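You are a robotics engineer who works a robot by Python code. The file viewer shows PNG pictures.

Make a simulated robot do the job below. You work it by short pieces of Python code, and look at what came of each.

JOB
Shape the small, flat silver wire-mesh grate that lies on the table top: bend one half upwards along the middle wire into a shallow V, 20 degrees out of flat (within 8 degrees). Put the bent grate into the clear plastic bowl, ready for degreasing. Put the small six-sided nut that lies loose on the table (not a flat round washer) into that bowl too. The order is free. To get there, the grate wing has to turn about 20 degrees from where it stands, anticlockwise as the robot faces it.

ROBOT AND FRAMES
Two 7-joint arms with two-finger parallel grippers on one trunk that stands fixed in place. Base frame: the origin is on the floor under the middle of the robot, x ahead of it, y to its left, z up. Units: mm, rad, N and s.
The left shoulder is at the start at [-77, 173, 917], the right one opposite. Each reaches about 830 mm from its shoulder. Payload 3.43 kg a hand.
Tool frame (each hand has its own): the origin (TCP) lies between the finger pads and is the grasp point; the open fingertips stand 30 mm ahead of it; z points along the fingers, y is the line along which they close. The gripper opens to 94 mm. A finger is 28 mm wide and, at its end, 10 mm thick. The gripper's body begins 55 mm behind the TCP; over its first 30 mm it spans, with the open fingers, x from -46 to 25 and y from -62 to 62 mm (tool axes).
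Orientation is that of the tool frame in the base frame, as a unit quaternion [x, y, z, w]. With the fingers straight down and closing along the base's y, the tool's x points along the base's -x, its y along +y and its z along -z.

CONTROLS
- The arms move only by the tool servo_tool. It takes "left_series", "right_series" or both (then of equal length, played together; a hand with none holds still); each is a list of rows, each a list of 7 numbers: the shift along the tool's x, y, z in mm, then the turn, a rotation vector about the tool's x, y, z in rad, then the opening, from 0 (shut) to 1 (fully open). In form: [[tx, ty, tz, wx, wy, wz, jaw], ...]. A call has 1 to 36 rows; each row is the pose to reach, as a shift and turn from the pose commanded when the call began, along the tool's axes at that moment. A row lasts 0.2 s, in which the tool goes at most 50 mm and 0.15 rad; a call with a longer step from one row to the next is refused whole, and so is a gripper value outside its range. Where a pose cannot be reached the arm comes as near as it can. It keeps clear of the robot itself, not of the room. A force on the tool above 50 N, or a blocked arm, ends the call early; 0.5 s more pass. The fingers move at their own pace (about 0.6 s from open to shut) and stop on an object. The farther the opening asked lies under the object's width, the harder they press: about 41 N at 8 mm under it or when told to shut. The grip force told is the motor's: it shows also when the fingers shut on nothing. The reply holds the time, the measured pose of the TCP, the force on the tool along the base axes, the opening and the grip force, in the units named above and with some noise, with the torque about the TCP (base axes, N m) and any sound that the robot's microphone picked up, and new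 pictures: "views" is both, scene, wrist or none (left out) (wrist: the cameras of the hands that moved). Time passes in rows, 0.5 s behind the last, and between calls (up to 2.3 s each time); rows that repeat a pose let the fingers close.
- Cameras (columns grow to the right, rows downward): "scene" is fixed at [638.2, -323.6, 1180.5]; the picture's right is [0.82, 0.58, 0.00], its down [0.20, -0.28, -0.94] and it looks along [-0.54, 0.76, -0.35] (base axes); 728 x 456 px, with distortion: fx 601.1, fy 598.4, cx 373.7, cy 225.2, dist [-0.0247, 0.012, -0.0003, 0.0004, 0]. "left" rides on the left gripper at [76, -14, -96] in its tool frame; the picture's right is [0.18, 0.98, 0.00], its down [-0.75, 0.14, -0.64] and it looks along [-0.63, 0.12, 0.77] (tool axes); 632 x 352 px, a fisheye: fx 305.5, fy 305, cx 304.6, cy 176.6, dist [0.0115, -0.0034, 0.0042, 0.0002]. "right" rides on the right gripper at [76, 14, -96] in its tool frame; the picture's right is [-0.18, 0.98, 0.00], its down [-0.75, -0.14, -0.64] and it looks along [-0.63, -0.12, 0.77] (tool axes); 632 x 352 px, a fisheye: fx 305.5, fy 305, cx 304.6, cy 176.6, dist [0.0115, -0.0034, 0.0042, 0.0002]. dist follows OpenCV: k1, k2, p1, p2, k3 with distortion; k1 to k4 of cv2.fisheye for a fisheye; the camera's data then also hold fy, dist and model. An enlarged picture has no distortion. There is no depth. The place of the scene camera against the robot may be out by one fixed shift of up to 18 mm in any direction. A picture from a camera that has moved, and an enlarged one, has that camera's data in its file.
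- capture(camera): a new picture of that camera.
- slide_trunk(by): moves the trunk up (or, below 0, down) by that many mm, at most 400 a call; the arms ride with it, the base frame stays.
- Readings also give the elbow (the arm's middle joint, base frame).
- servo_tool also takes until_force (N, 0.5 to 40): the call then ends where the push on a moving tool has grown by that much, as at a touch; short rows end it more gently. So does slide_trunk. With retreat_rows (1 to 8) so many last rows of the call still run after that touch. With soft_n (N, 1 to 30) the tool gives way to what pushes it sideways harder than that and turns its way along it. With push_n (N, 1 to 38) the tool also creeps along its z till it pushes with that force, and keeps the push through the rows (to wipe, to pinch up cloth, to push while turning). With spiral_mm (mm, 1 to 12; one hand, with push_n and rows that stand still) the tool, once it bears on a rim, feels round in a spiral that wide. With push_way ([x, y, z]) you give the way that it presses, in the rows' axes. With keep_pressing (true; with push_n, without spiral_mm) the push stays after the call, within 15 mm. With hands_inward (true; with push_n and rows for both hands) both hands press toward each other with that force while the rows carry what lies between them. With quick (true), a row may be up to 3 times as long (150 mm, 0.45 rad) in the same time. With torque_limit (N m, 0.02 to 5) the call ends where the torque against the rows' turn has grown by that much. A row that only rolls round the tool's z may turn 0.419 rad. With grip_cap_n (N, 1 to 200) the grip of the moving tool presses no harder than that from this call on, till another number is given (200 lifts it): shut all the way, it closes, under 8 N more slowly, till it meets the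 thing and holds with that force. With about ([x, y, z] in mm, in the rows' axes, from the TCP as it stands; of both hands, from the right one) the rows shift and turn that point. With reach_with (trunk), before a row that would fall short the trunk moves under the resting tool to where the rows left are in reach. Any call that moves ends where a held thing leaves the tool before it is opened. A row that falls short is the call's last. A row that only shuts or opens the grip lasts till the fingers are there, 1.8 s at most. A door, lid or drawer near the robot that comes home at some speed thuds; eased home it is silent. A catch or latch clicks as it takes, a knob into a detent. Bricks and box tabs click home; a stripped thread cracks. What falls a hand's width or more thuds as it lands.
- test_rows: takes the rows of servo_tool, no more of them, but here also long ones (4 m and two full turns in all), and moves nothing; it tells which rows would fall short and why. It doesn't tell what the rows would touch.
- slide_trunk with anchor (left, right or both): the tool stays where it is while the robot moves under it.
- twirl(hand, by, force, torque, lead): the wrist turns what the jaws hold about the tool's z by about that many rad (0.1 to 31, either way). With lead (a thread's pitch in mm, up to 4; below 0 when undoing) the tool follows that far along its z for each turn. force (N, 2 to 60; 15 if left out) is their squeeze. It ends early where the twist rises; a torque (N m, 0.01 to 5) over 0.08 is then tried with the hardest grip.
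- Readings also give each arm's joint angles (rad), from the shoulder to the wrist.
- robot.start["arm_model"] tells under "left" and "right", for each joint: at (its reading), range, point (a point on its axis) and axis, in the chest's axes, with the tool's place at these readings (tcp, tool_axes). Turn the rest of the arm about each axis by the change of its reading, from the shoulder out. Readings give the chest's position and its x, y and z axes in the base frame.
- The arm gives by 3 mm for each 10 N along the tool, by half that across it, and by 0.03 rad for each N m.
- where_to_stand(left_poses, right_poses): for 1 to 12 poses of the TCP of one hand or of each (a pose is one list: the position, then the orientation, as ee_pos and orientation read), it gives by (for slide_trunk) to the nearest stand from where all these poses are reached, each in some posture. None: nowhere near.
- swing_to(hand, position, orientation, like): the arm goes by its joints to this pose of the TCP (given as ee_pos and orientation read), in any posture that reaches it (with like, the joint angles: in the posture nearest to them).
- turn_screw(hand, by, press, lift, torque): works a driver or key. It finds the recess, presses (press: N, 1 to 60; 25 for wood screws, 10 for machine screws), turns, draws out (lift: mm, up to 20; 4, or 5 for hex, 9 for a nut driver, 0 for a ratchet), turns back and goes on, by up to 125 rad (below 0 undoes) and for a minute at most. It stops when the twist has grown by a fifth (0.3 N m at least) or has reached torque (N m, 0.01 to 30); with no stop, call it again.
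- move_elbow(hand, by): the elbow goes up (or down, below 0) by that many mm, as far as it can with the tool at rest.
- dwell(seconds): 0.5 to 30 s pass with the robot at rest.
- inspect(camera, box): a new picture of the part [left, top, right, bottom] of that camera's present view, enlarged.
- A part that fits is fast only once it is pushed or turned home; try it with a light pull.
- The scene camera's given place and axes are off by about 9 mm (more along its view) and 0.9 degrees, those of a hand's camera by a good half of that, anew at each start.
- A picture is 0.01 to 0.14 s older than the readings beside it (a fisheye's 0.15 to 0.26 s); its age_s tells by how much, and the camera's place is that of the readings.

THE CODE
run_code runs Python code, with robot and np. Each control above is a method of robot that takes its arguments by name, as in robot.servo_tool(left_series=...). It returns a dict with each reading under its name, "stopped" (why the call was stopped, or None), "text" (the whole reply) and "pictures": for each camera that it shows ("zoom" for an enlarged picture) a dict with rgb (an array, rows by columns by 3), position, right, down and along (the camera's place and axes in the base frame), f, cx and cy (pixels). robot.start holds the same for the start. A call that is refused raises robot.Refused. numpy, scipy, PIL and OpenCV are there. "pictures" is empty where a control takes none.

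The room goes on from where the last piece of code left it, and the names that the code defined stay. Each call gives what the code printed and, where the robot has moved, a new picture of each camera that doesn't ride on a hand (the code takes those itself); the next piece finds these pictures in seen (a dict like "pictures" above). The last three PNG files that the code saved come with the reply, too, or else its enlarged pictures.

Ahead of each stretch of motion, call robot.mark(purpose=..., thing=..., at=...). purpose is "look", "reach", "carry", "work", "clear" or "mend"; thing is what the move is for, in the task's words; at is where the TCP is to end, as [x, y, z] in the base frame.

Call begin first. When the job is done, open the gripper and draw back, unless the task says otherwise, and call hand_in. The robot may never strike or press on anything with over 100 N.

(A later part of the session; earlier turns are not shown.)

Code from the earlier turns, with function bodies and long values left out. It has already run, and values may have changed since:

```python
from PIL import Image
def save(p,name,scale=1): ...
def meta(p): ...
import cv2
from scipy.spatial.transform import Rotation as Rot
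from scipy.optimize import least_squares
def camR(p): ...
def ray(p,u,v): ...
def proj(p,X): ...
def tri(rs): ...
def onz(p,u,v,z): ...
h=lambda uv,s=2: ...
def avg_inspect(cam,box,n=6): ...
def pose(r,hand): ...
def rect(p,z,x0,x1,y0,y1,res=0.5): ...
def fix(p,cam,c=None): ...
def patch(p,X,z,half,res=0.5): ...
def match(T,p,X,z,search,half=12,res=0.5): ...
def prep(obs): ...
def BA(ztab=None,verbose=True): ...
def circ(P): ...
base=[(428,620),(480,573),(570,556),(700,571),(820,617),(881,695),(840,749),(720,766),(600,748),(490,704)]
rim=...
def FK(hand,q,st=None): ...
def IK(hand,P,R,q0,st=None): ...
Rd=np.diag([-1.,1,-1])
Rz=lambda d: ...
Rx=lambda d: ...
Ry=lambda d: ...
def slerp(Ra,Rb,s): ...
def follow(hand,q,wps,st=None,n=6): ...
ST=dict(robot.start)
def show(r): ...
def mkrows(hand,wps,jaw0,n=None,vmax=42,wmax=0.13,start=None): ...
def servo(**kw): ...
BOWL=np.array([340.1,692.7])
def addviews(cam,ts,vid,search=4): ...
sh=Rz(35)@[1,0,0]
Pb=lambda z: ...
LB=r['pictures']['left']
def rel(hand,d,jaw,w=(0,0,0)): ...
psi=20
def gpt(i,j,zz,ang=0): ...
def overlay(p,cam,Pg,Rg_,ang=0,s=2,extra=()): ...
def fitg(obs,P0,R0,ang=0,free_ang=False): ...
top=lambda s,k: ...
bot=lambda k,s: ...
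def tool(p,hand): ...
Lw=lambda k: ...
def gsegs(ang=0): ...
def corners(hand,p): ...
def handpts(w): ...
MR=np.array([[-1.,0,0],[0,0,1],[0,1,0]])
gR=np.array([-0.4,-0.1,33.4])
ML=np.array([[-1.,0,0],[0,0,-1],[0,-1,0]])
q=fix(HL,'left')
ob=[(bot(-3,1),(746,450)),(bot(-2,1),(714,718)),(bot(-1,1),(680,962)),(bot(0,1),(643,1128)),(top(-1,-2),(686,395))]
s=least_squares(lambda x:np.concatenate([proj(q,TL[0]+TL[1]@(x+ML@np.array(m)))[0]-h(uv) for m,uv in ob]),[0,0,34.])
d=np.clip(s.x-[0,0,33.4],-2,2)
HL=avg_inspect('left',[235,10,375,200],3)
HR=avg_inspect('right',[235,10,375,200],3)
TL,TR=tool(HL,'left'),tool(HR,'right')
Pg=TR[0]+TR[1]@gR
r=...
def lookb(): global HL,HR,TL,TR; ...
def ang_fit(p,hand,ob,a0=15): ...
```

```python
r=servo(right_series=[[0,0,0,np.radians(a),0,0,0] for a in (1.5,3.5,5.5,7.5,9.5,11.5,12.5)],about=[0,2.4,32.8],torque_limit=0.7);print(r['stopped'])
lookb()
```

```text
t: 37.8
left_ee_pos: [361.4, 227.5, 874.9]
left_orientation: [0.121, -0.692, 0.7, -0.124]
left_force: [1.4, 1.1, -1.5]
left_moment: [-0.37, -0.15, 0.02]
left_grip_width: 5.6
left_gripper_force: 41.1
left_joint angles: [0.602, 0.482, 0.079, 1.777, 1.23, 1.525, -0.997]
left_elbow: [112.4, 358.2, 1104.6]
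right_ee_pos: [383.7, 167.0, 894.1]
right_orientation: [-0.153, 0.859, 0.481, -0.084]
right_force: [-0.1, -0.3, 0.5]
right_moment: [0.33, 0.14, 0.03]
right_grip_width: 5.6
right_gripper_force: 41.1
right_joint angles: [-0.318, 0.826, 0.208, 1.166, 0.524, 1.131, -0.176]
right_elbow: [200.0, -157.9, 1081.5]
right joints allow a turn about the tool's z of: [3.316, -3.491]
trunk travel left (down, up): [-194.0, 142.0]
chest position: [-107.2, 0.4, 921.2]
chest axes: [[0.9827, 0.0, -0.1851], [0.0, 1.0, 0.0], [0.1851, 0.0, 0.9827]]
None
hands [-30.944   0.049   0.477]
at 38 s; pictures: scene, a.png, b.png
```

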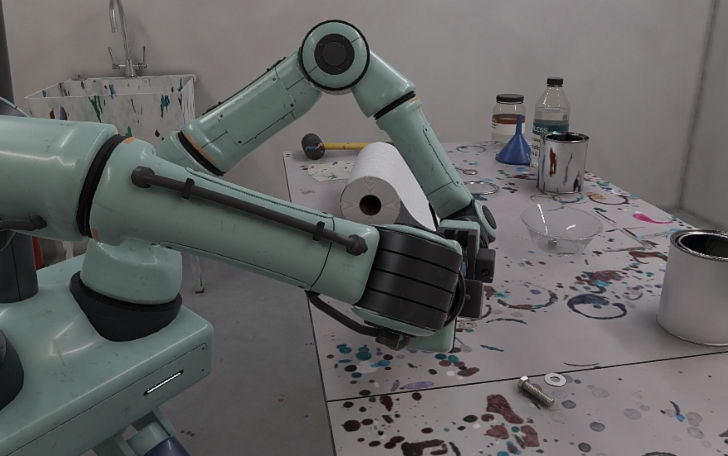

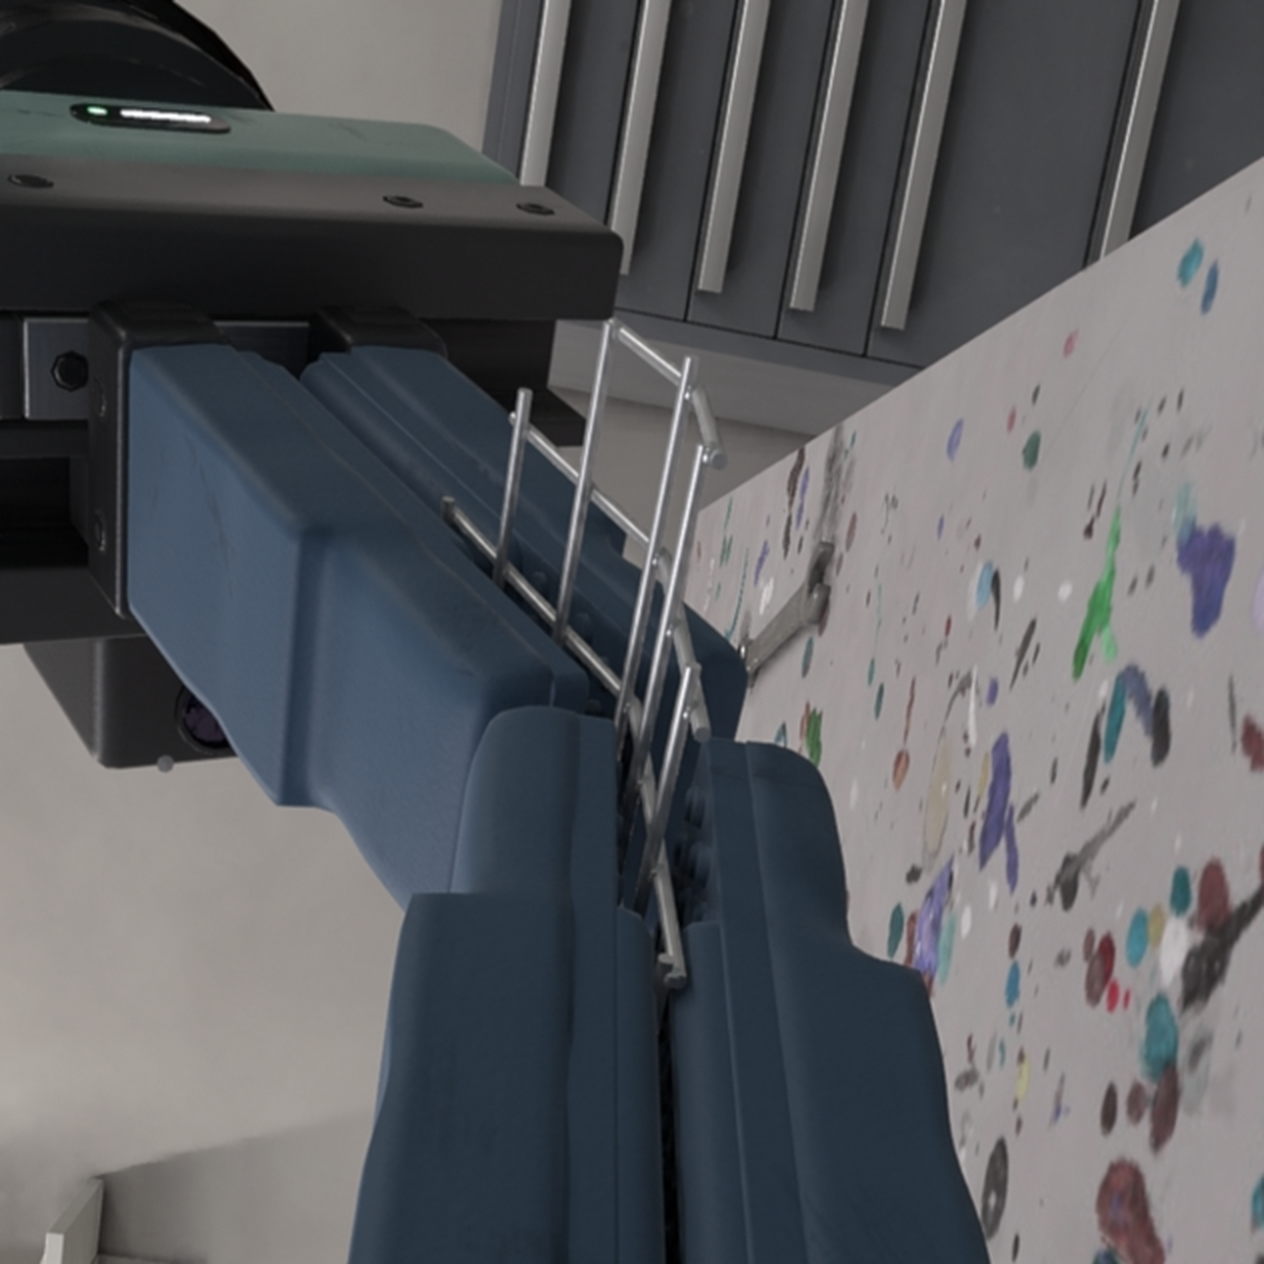

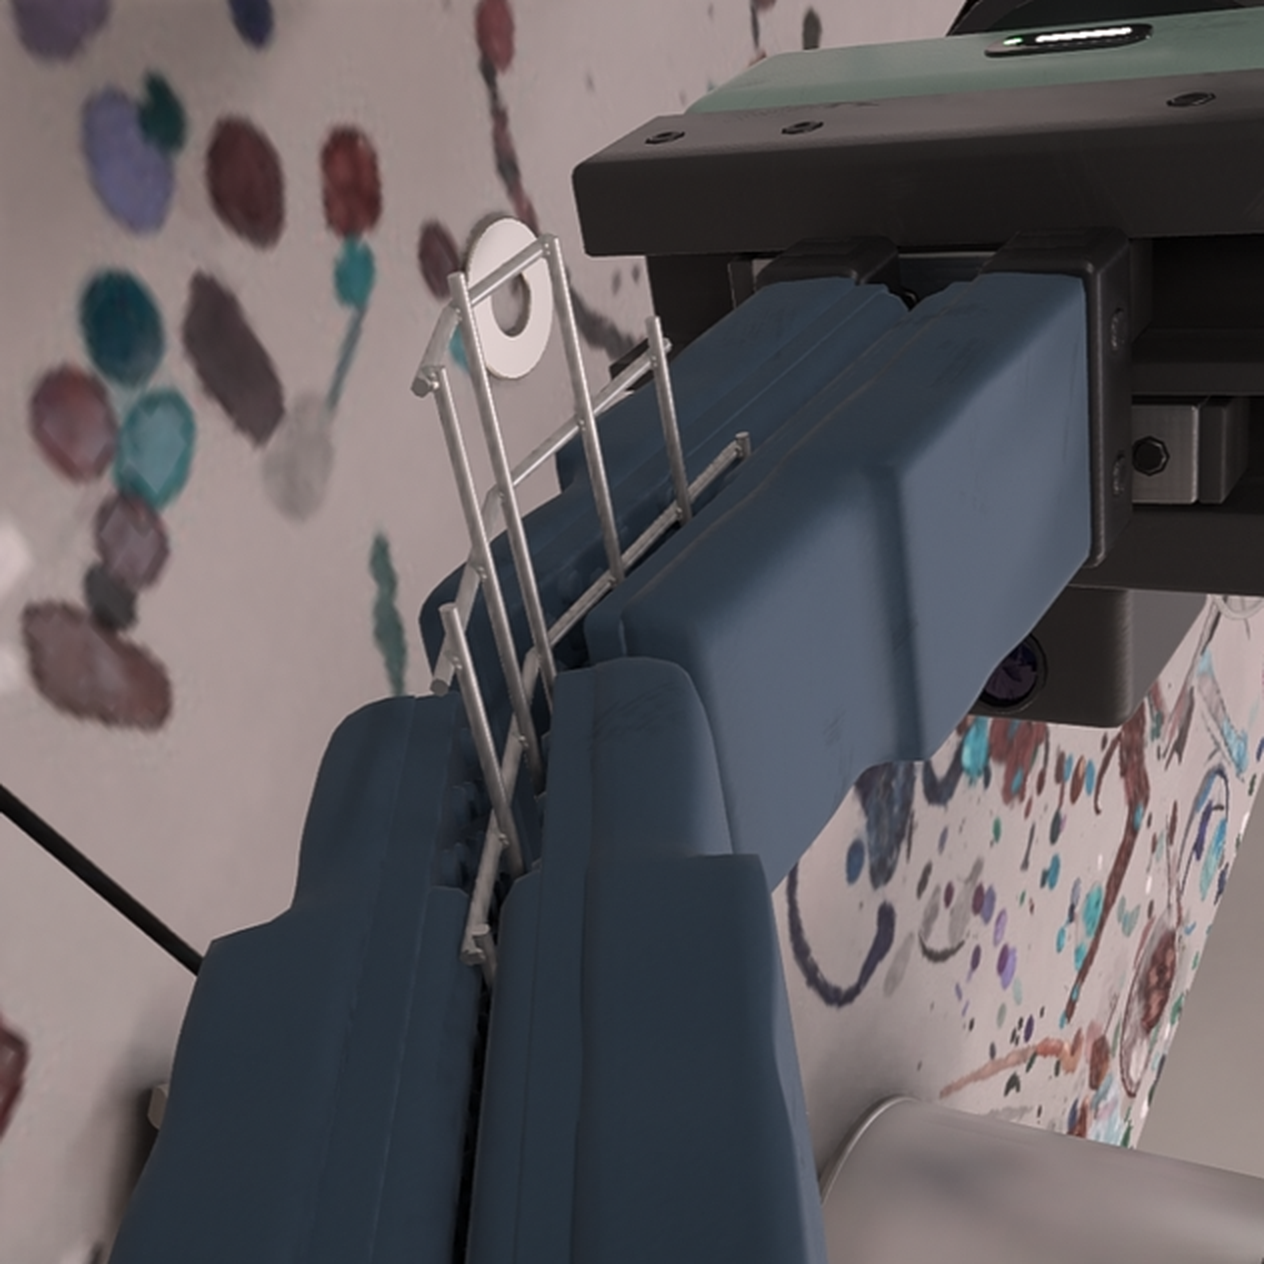

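```python
_,_,a1=ang_fit(HL,'left',[(bot(-3,1),(717,461)),(bot(-2,1),(702,734)),(bot(-1,1),(676,981)),(top(-1,0),(691,359)),(top(-1,-1),(610,322)),(top(-1,-2),(525,392)),(top(-1,-3),(449,500)),(top(-1,1),(703,449)),(top(-1,2),(691,672))])
_,_,a2=ang_fit(HR,'right',[(bot(-3,-1),(422,388)),(bot(-2,-1),(440,687)),(bot(-1,-1),(472,957)),(top(-1,0),(457,276)),(top(-1,1),(551,237)),(top(-1,2),(653,319)),(top(-1,3),(743,436)),(top(-1,-1),(440,371)),(top(-1,-2),(448,609))])
if 18<(a1+a2)/2<27:
    robot.mark(purpose='clear',thing='grate wing',at=ST['right_ee_pos'])
    r=servo(right_series=[[0,0,0,0,0,0,0.36],[0,0,0,0,0,0,0.36]])
    lookb()
```

```text
left angle 23.0 rms 0.85 centre in tool [ 0.301 -2.131 32.988]
right angle 21.7 rms 0.67 centre in tool [ 0.338  2.909 31.783]
t: 38.6
left_ee_pos: [361.4, 227.1, 874.8]
left_orientation: [-0.12, 0.697, -0.696, 0.123]
left_force: [0.5, -0.2, -0.4]
left_mean force: [0.23, 0.17, 0.18]
left_moment: [-0.01, 0.0, -0.03]
left_grip_width: 5.5
left_gripper_force: 40.8
left_joint angles: [0.599, 0.476, 0.077, 1.778, 1.225, 1.517, -0.991]
left_elbow: [111.1, 358.9, 1106.1]
right_ee_pos: [383.7, 167.2, 894.1]
right_orientation: [-0.152, 0.862, 0.475, -0.087]
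right_force: [0.5, 1.0, -0.4]
right_mean force: [-0.19, -0.25, 0.03]
right_moment: [0.03, -0.01, -0.02]
right_grip_width: 33.6
right_gripper_force: 0.1
right_joint angles: [-0.326, 0.826, 0.201, 1.159, 0.515, 1.138, -0.162]
right_elbow: [201.9, -154.3, 1079.9]
right joints allow a turn about the tool's z of: [3.316, -3.491]
trunk travel left (down, up): [-194.0, 142.0]
chest position: [-107.2, 0.4, 921.2]
chest axes: [[0.9827, 0.0, -0.1851], [0.0, 1.0, 0.0], [0.1851, 0.0, 0.9827]]
hands [-32.243   0.298   0.566]
at 39 s; pictures: scene, a.png, b.png
```

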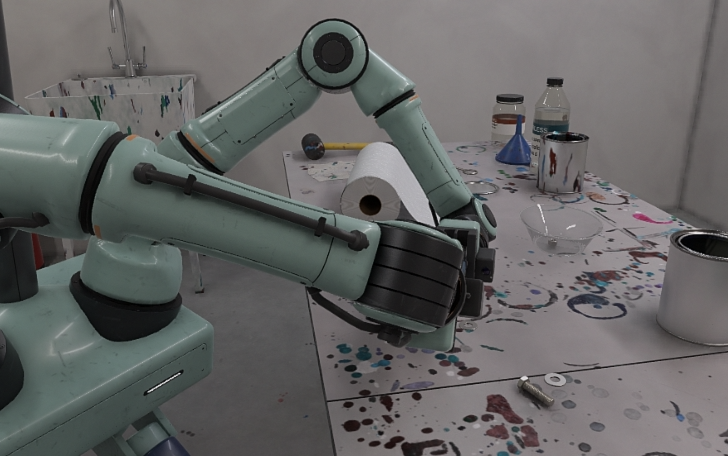

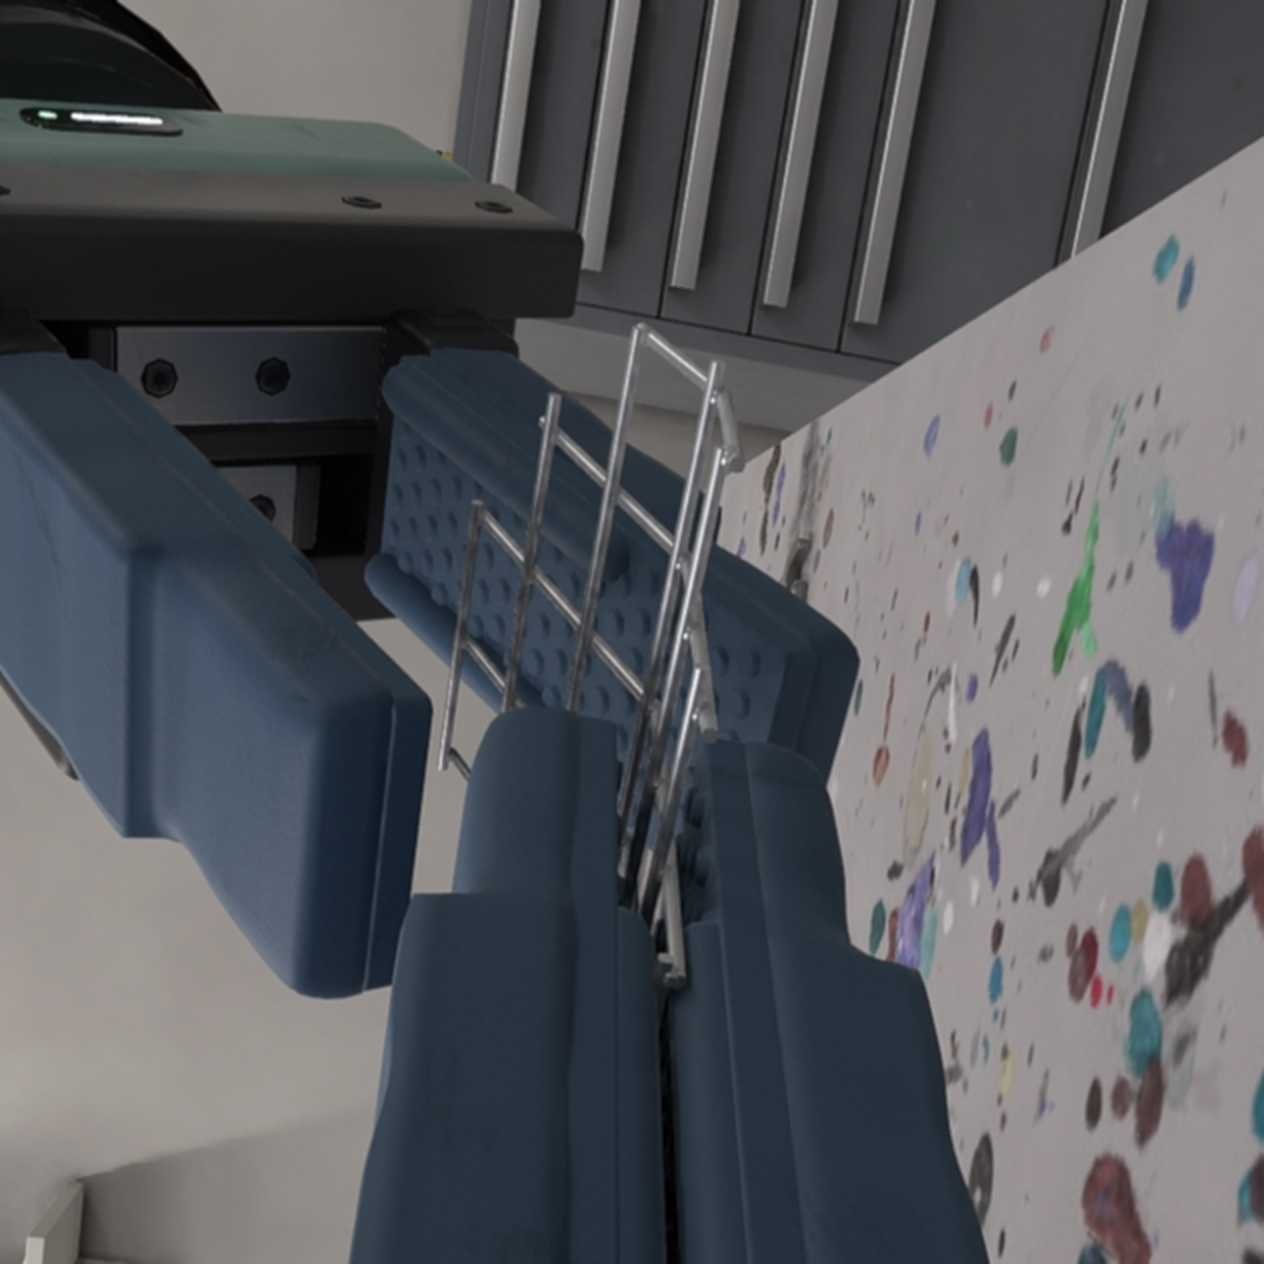

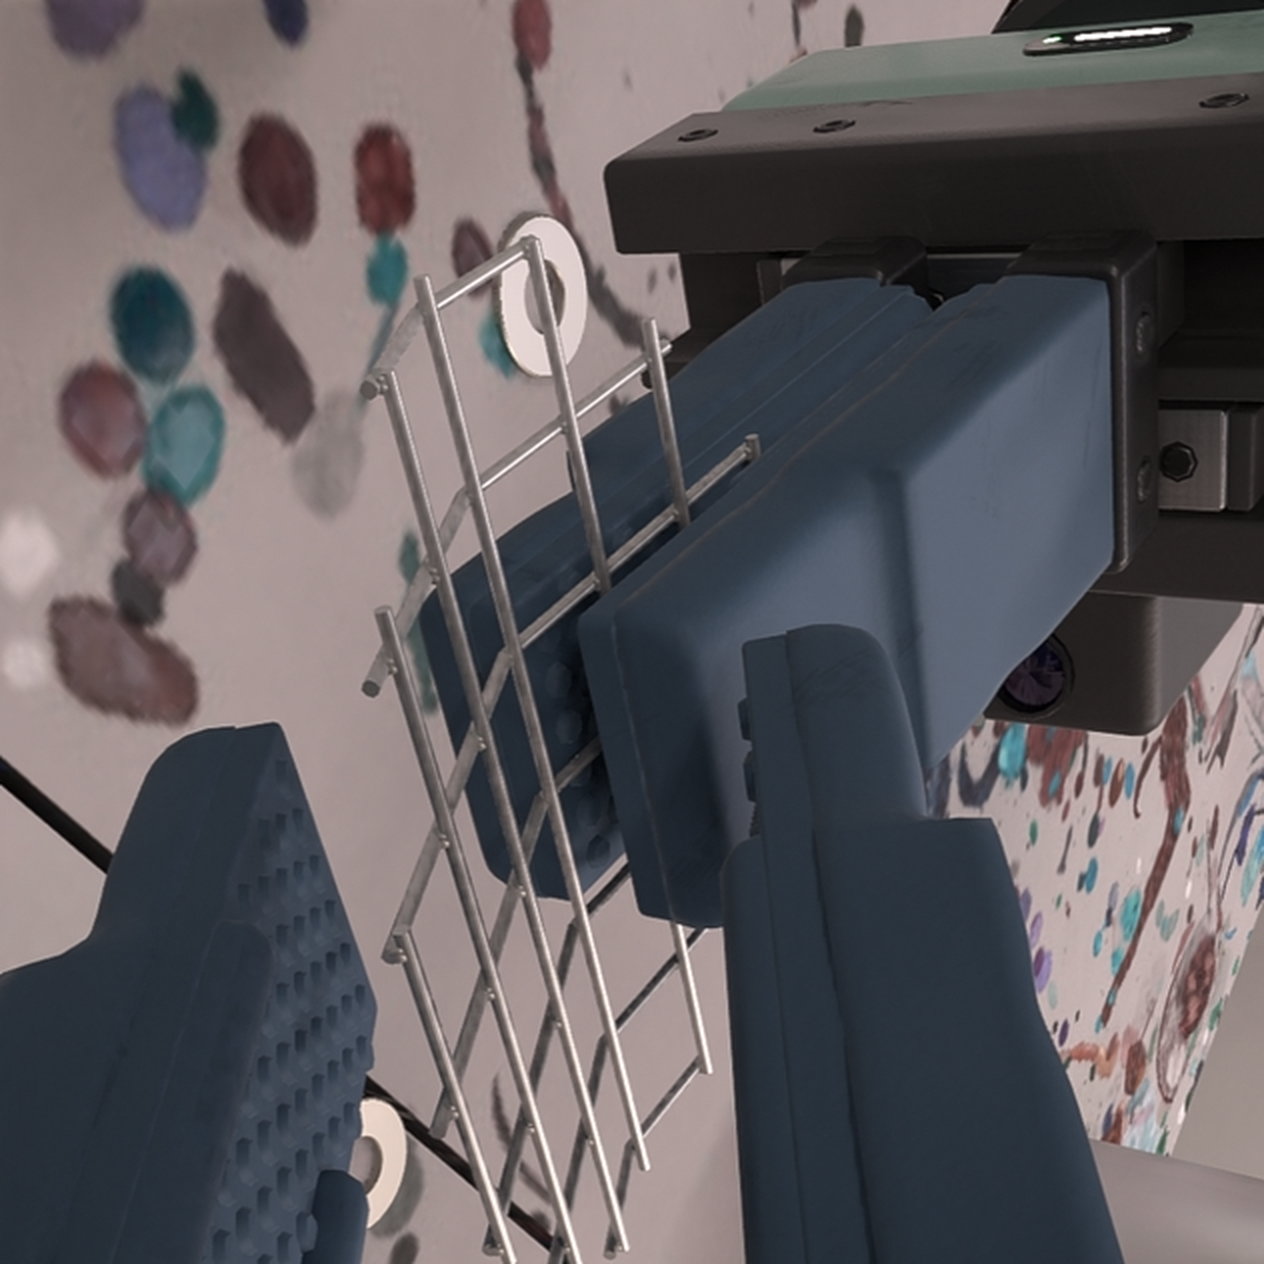

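```python
PgL,RgL,a1=ang_fit(HL,'left',[(bot(-3,1),(736,465)),(bot(-2,1),(710,736)),(bot(-1,1),(676,981)),(top(-1,0),(718,365)),(top(-1,-1),(640,327)),(top(-1,-2),(555,397)),(top(-1,-3),(478,504)),(top(1,-3),(443,768)),(top(-1,1),(723,452)),(top(-1,2),(702,673))],22)
_,_,a2=ang_fit(HR,'right',[(bot(-3,-1),(370,390)),(bot(-2,-1),(371,688)),(bot(-1,-1),(392,957)),(top(-1,0),(421,280)),(top(-1,1),(533,240)),(top(-1,2),(649,322)),(top(-1,3),(752,439)),(top(-1,-1),(391,374)),(top(-1,-2),(383,611)),(top(1,2),(708,1073)),(top(1,1),(645,1169)),(top(1,0),(625,1249)),(bot(0,-1),(437,1133)),(bot(1,-1),(490,1250))],22)
ANG=(a1+a2)/2
gP=TL[1].T@(PgL-TL[0]);gM=TL[1].T@RgL;print(gP,gM)
ZB2=avg_inspect('scene',[500,180,630,270],3);save(ZB2,'a.png',2)
```

```text
left angle 24.0 rms 0.90 centre in tool [ 0.422 -0.484 32.171]
right angle 28.9 rms 12.57 centre in tool [ 1.771 -1.655 24.961]
[ 0.422 -0.484 32.171] [[-1.     0.009  0.001]
 [-0.     0.012 -1.   ]
 [-0.009 -1.    -0.012]]
at 39 s; pictures: a.png
```

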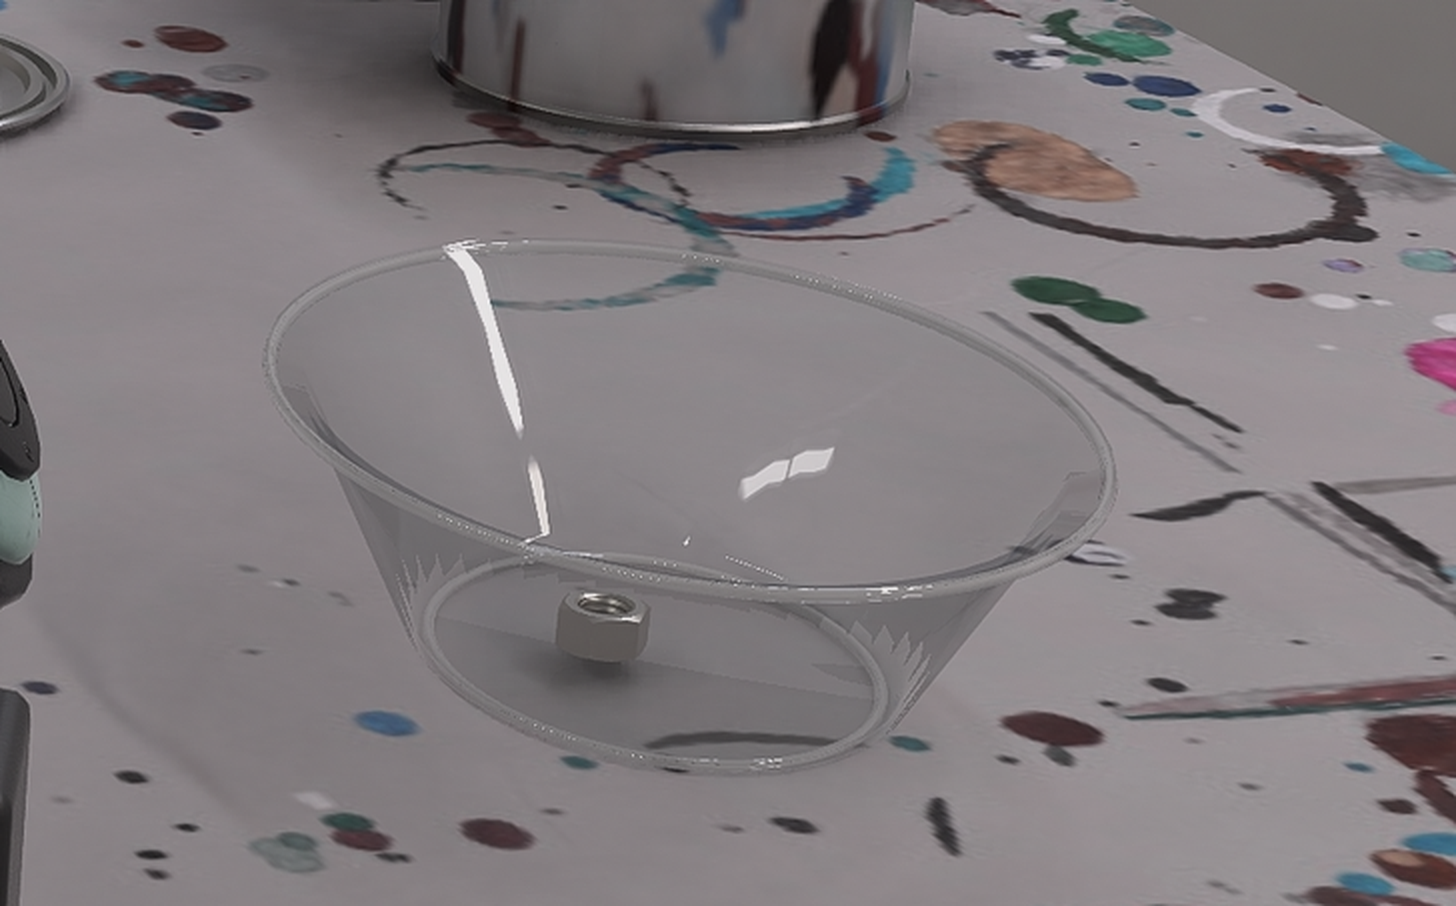

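```python
oL=[(bot(-3,1),(736,465)),(bot(-2,1),(710,736)),(bot(-1,1),(676,981)),(top(-1,0),(718,365)),(top(-1,-1),(640,327)),(top(-1,-2),(555,397)),(top(-1,-3),(478,504)),(top(1,-3),(443,768)),(top(-1,1),(723,452)),(top(-1,2),(702,673))]
oR=[(bot(-3,-1),(370,390)),(bot(-2,-1),(371,688)),(bot(-1,-1),(392,957)),(top(-1,0),(421,280)),(top(-1,1),(533,240)),(top(-1,2),(649,322)),(top(-1,3),(752,439)),(top(-1,-1),(391,374)),(top(-1,-2),(383,611)),(top(1,1),(708,1073)),(top(1,0),(645,1169)),(top(1,-1),(625,1249)),(bot(0,-1),(437,1133)),(bot(1,-1),(490,1250))]
Pa,Ra,a2=ang_fit(HR,'right',oR,22)
qL_,qR_=fix(HL,'left'),fix(HR,'right')
def f(x):
    R=RgL@Rot.from_rotvec(x[3:6]).as_matrix()
    return np.concatenate([proj(qL_,PgL+x[:3]+R@gpt(*m,x[6]))[0]-h(uv) for m,uv in oL]+[proj(qR_,PgL+x[:3]+x[7:]+R@gpt(*m,x[6]))[0]-h(uv) for m,uv in oR])
s=least_squares(f,np.r_[np.zeros(6),22,0,0,0]);print('joint',s.x,np.sqrt(np.mean(s.fun**2)));ANG=s.x[6]
Image.fromarray(overlay(HR,'right',Pa,Ra,a2)).save('a.png')
zb=fix(ZB2,'scene');lg=Rz(35)@[0,1,0]
for z in (761,762,763): print('base',z,cv2.fitEllipse(np.array([onz(zb,*h(q),z)[:2] for q in base],np.float32)))
for z in (808,810,812): print(z,cv2.fitEllipse(np.array([onz(zb,*h(q),z)[:2] for q in rim],np.float32)))
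for z in (772,773,774): n=onz(zb,*h((606,604)),z);print('nut',n,(n[:2]-BOWL)@sh[:2],(n[:2]-BOWL)@lg[:2])
lb=fix(LB,'left')
for z in (808,810,812): print('rim by hand cam',z,cv2.fitEllipse(np.array([onz(lb,*h(q),z)[:2] for q in [(271,255),(300,193),(400,137),(540,114),(700,131),(830,180),(915,250),(934,305),(905,372),(790,428),(380,392),(300,325)]],np.float32)))
```

```text
right angle 23.9 rms 0.69 centre in tool [ 0.434  0.182 32.48 ]
joint [-0.084  0.078 -0.052  0.001  0.002 -0.    23.936  1.142 -3.122  1.432] 0.8149546213551284
base 761 ((339.9399719238281, 697.193603515625), (76.85579681396484, 97.79851531982422), 35.29639434814453)
base 762 ((340.6435546875, 694.8036499023438), (76.67423248291016, 97.5673828125), 35.296348571777344)
base 763 ((341.3471374511719, 692.4137573242188), (76.49259185791016, 97.3362808227539), 35.29640579223633)
808 ((338.6576232910156, 701.1135864257812), (140.17352294921875, 178.70655822753906), 34.739349365234375)
810 ((340.24737548828125, 695.7156982421875), (139.42828369140625, 177.7565155029297), 34.73934555053711)
812 ((341.837158203125, 690.3177490234375), (138.6830291748047, 176.80642700195312), 34.73934555053711)
nut [332.635 690.391 772.   ] -7.439490990760755 2.3903648913554623
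nut [333.375 687.954 773.   ] -8.231191171055205 -0.030575854505697473
nut [334.115 685.517 774.   ] -9.022891351349802 -2.451516600367169
rim by hand cam 808 ((337.9055480957031, 689.8091430664062), (138.29022216796875, 169.48936462402344), 39.70096206665039)
rim by hand cam 810 ((335.4716491699219, 687.637939453125), (134.81979370117188, 165.23602294921875), 39.70096206665039)
rim by hand cam 812 ((333.0377502441406, 685.4666748046875), (131.34939575195312, 160.98263549804688), 39.700984954833984)
at 39 s; pictures: a.png
```

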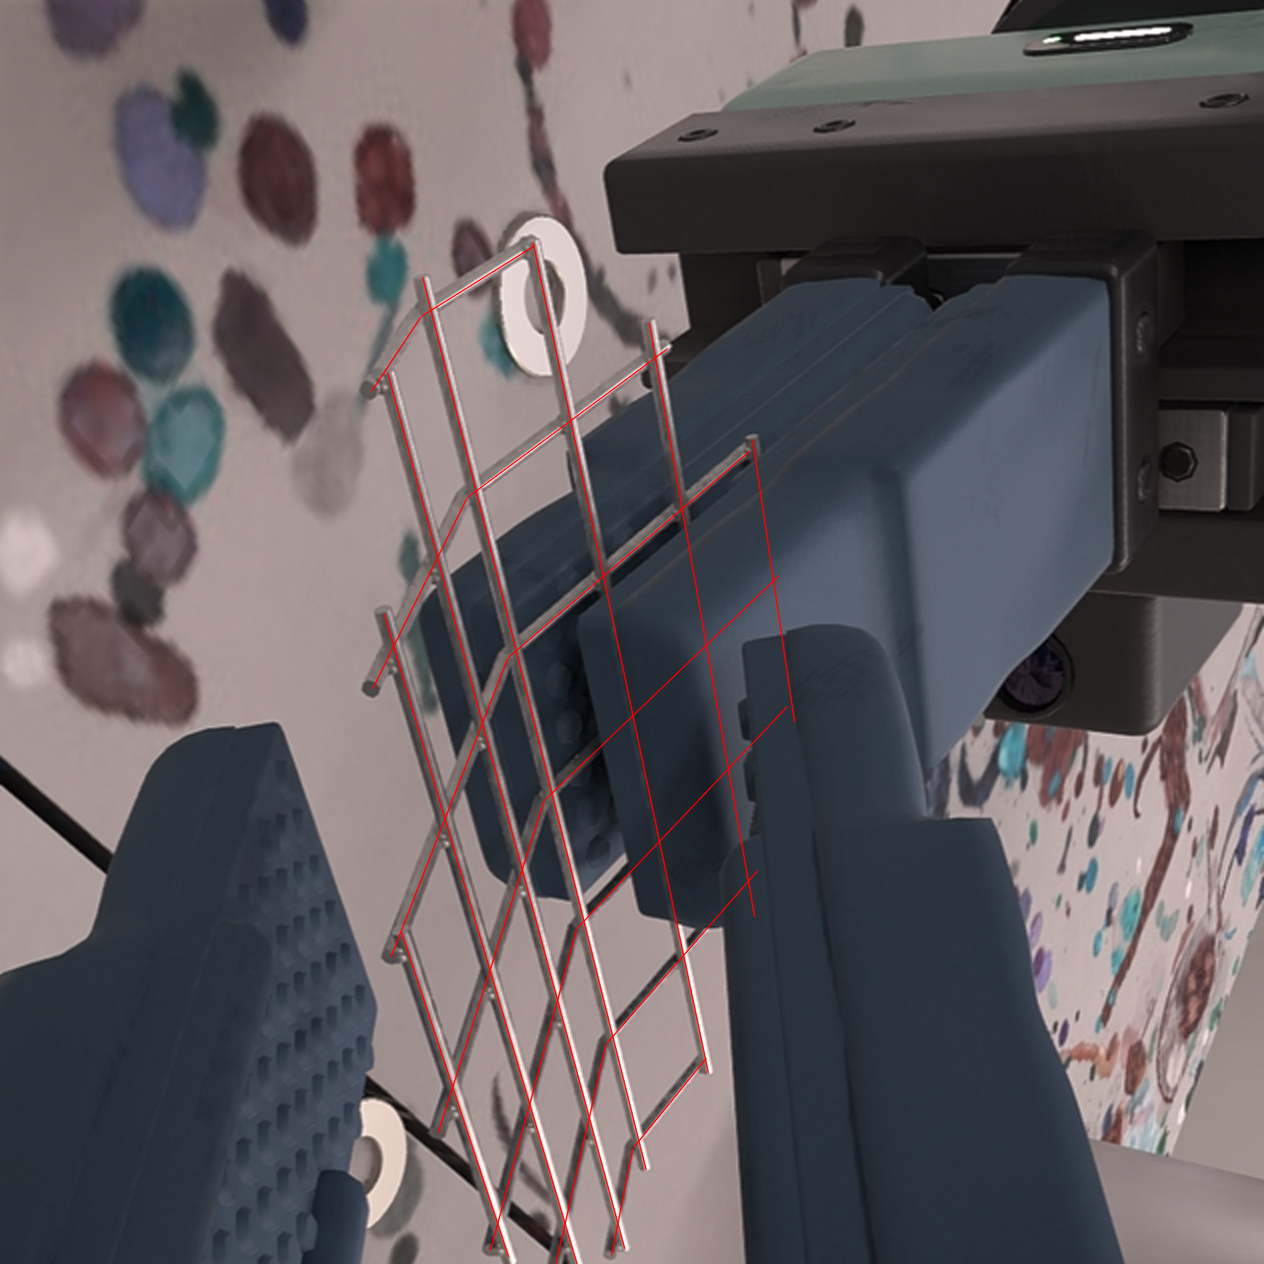

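```python
BOWL=np.array([340.7,693.5])
Rbl=Rz(125)@Rx(-36)@Rd
tipT=gP+gM@gpt(*bot(0,-1),ANG)
Pbl=lambda z:np.r_[BOWL,z]+25*sh-9*lg-Rbl@tipT
print(tipT,Rbl[:,2],Pbl(765))
Pr,Rr=pose(ST,'right');P,R=pose(ST,'left')
rr=mkrows('right',[(Pr+Rr@[0,-4,-48],Rr,0.4),([365,75,950],Rr,0.6)],0.36)
rl=mkrows('left',[([375,450,925],slerp(R,Rbl,0.55),0),(Pbl(850)+[0,-20,0],Rbl,0),(Pbl(788),Rbl,0)],0)
t1=robot.test_rows(right_series=rr)['text'];print(len(rr),t1)
assert 'every row' in t1
robot.mark(purpose='clear',thing='grate wing',at=[365,75,950])
r=servo(right_series=rr)
t2=robot.test_rows(left_series=rl)['text'];print(len(rl),t2)
lo=[(P+R@row[:3]+np.vstack([handpts(5),[[105,-14,-100]],tipT])@(R@Rot.from_rotvec(row[3:6]).as_matrix()).T)[:,2].min() for row in rl];print(np.round(lo))
if 'every row' in t2 and r['stopped'] is None:
    robot.mark(purpose='carry',thing='bent wire-mesh grate',at=Pbl(765).tolist())
    r=servo(left_series=rl,views='wrist')
    save(r['pictures']['left'],'a.png',2)
    ZB3=avg_inspect('scene',[500,180,630,270],3);save(ZB3,'b.png',2)
```

```text
[  0.092 -16.992  69.265] [ 0.481  0.337 -0.809] [321.678 669.306 811.049]
4 every row is in reach
t: 40.0
left_ee_pos: [361.5, 227.1, 874.8]
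left_orientation: [-0.121, 0.697, -0.696, 0.122]
left_force: [0.1, -0.3, -0.2]
left_moment: [0.02, -0.02, 0.04]
left_grip_width: 5.5
left_gripper_force: 41.3
left_joint angles: [0.599, 0.476, 0.077, 1.778, 1.225, 1.517, -0.993]
left_elbow: [110.9, 359.4, 1101.9]
right_ee_pos: [364.7, 76.4, 948.6]
right_orientation: [-0.152, 0.862, 0.476, -0.083]
right_force: [-0.1, -0.7, -0.1]
right_moment: [0.01, -0.01, 0.0]
right_grip_width: 56.7
right_gripper_force: 0.1
right_joint angles: [-0.195, 0.565, 0.213, 1.358, 0.532, 1.244, -0.209]
right_elbow: [162.8, -217.8, 1131.3]
right joints allow a turn about the tool's z of: [3.491, -3.665]
trunk travel left (down, up): [-194.0, 142.0]
chest position: [-107.1, 0.4, 921.2]
chest axes: [[0.9827, 0.0, -0.1852], [0.0, 1.0, 0.0], [0.1852, 0.0, 0.9827]]
23 every row is in reach
[816. 822. 831. 839. 847. 855. 862. 869. 876. 881. 887. 892. 893. 891.
 886. 879. 872. 865. 858. 851. 828. 801. 788.]
t: 45.0
left_ee_pos: [321.4, 670.3, 833.9]
left_orientation: [0.844, -0.439, 0.144, -0.273]
left_force: [0.1, -0.5, -0.4]
left_moment: [0.0, -0.03, -0.01]
left_grip_width: 5.4
left_gripper_force: 41.1
left_joint angles: [0.688, 0.391, -0.311, 1.349, 0.602, 0.492, 0.775]
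left_elbow: [76.5, 374.2, 1123.9]
right_ee_pos: [364.7, 76.6, 948.6]
right_orientation: [-0.152, 0.863, 0.475, -0.084]
right_force: [-0.2, 1.4, -0.6]
right_moment: [-0.02, 0.01, 0.0]
right_grip_width: 56.7
right_gripper_force: 0.0
right_joint angles: [-0.195, 0.567, 0.213, 1.356, 0.532, 1.246, -0.209]
right_elbow: [166.4, -216.4, 1130.1]
left joints allow a turn about the tool's z of: [4.887, -2.443]
trunk travel left (down, up): [-194.0, 142.0]
chest position: [-107.2, 0.5, 921.2]
chest axes: [[0.9827, 0.0, -0.1851], [0.0, 1.0, -0.0001], [0.1851, 0.0001, 0.9827]]
at 45 s; pictures: scene, a.png, b.png
```

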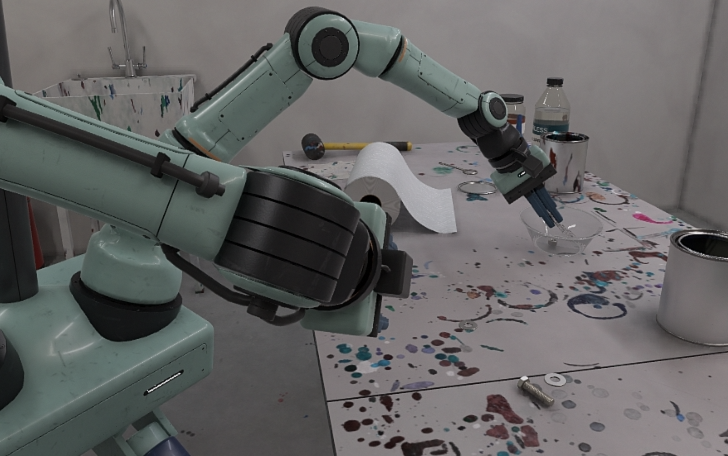

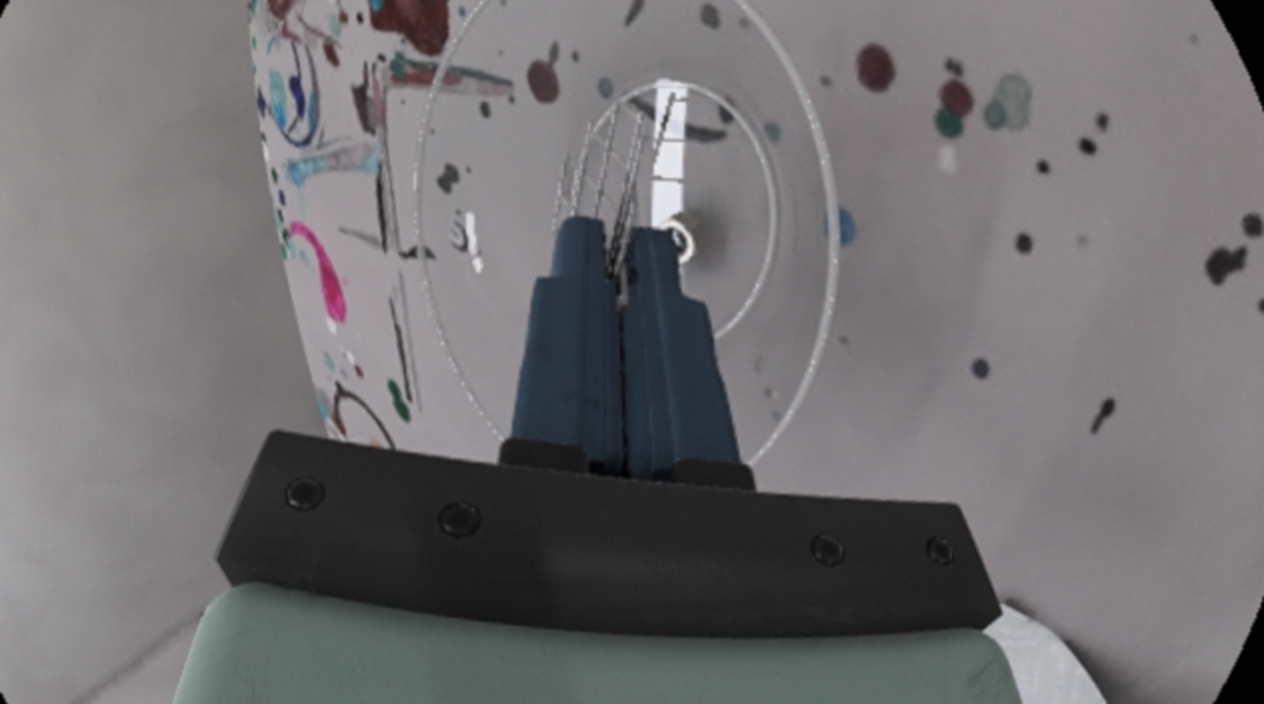

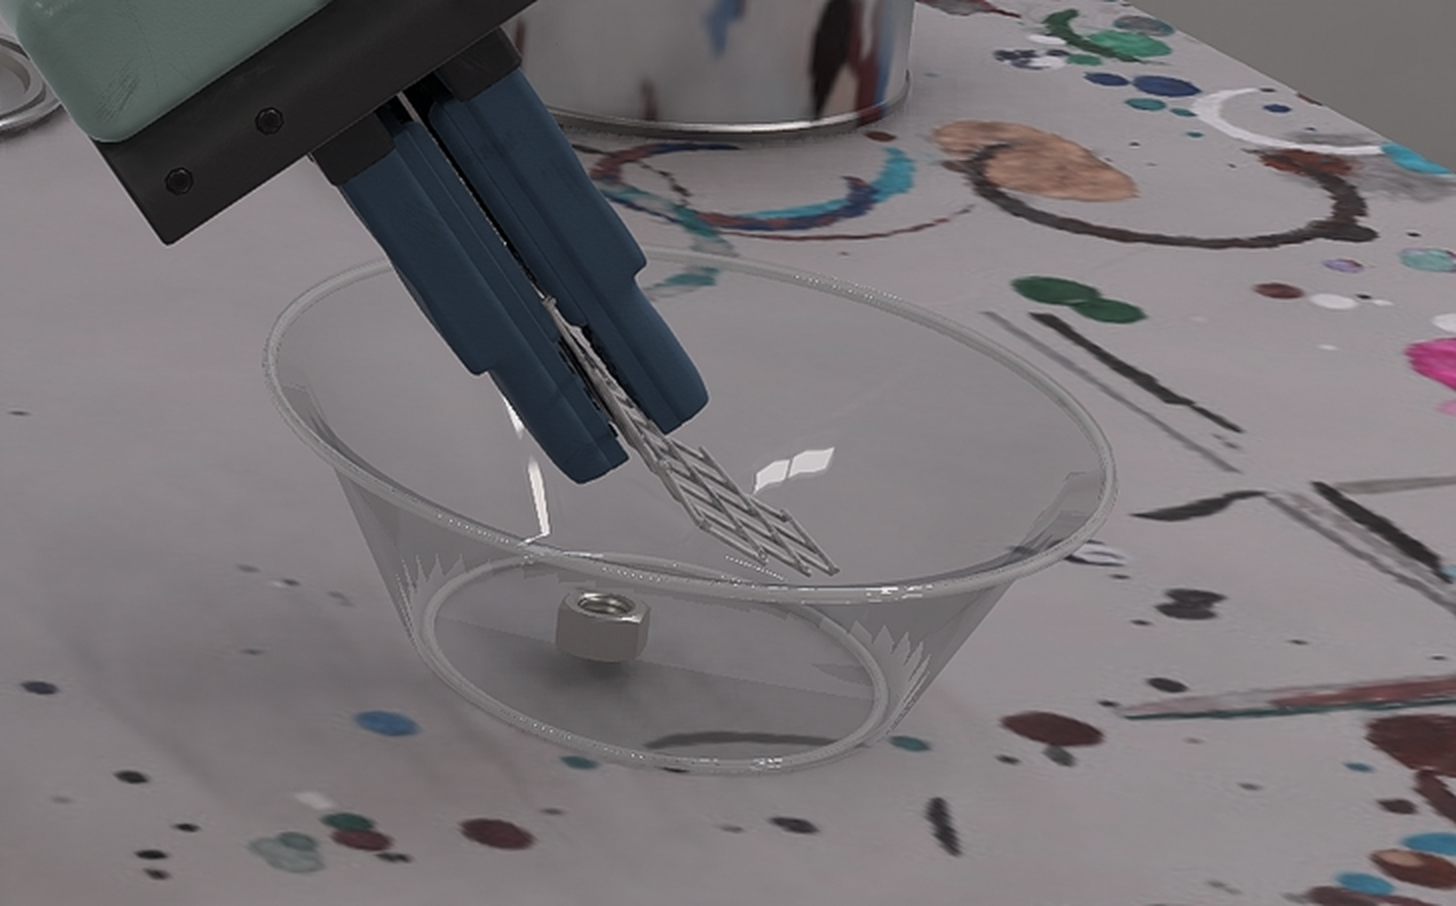

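```python
r=servo(left_series=[rel('left',[0,0,-z],0) for z in (5,10,15,18.5,20.5,21.5)],until_force=2);print(r['stopped'])
if r['left_ee_pos'][2]<816:
    robot.mark(purpose='clear',thing='bent wire-mesh grate',at=r['left_ee_pos'])
    r=servo(left_series=[[0,0,0,0,0,0,0.19]],views='wrist')
    save(r['pictures']['left'],'a.png',2)
ZB3=avg_inspect('scene',[500,180,630,270],3);save(ZB3,'b.png',2)
```

```text
t: 47.1
left_ee_pos: [322.0, 669.2, 811.5]
left_orientation: [0.844, -0.438, 0.145, -0.274]
left_force: [0.7, -0.2, 2.3]
left_moment: [0.04, -0.04, 0.02]
left_grip_width: 5.5
left_gripper_force: 41.0
left_joint angles: [0.719, 0.421, -0.271, 1.37, 0.646, 0.443, 0.719]
left_elbow: [81.7, 377.5, 1115.7]
right_ee_pos: [364.6, 76.4, 948.6]
right_orientation: [-0.152, 0.863, 0.475, -0.084]
right_force: [-0.8, -0.2, -0.5]
right_moment: [0.02, 0.0, -0.03]
right_grip_width: 56.7
right_gripper_force: 0.0
right_joint angles: [-0.195, 0.567, 0.213, 1.354, 0.532, 1.246, -0.209]
right_elbow: [166.4, -216.4, 1130.1]
left joints allow a turn about the tool's z of: [4.887, -2.618]
trunk travel left (down, up): [-194.0, 142.0]
chest position: [-107.3, 0.3, 921.2]
chest axes: [[0.9827, 0.0, -0.185], [0.0, 1.0, 0.0001], [0.185, -0.0001, 0.9827]]
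None
t: 47.8
left_ee_pos: [322.2, 669.1, 811.3]
left_orientation: [0.845, -0.439, 0.143, -0.269]
left_force: [-0.2, -0.1, 0.2]
left_mean force: [-0.37, -0.09, 0.58]
left_moment: [-0.02, -0.01, -0.01]
left_grip_width: 17.8
left_gripper_force: 0.0
left_joint angles: [0.71, 0.424, -0.283, 1.361, 0.634, 0.457, 0.737]
left_elbow: [79.4, 376.8, 1115.3]
right_ee_pos: [364.7, 76.5, 948.6]
right_orientation: [-0.152, 0.862, 0.475, -0.085]
right_force: [-1.4, -0.2, -1.0]
right_mean force: [-0.15, 0.48, -0.22]
right_moment: [0.02, -0.03, 0.02]
right_grip_width: 56.7
right_gripper_force: 0.1
right_joint angles: [-0.195, 0.567, 0.213, 1.354, 0.532, 1.246, -0.209]
right_elbow: [166.4, -216.4, 1130.1]
left joints allow a turn about the tool's z of: [4.887, -2.618]
trunk travel left (down, up): [-194.0, 142.0]
chest position: [-107.3, 0.4, 921.2]
chest axes: [[0.9827, 0.0, -0.185], [0.0, 1.0, 0.0], [0.185, 0.0, 0.9827]]
at 48 s; pictures: scene, a.png, b.png
```

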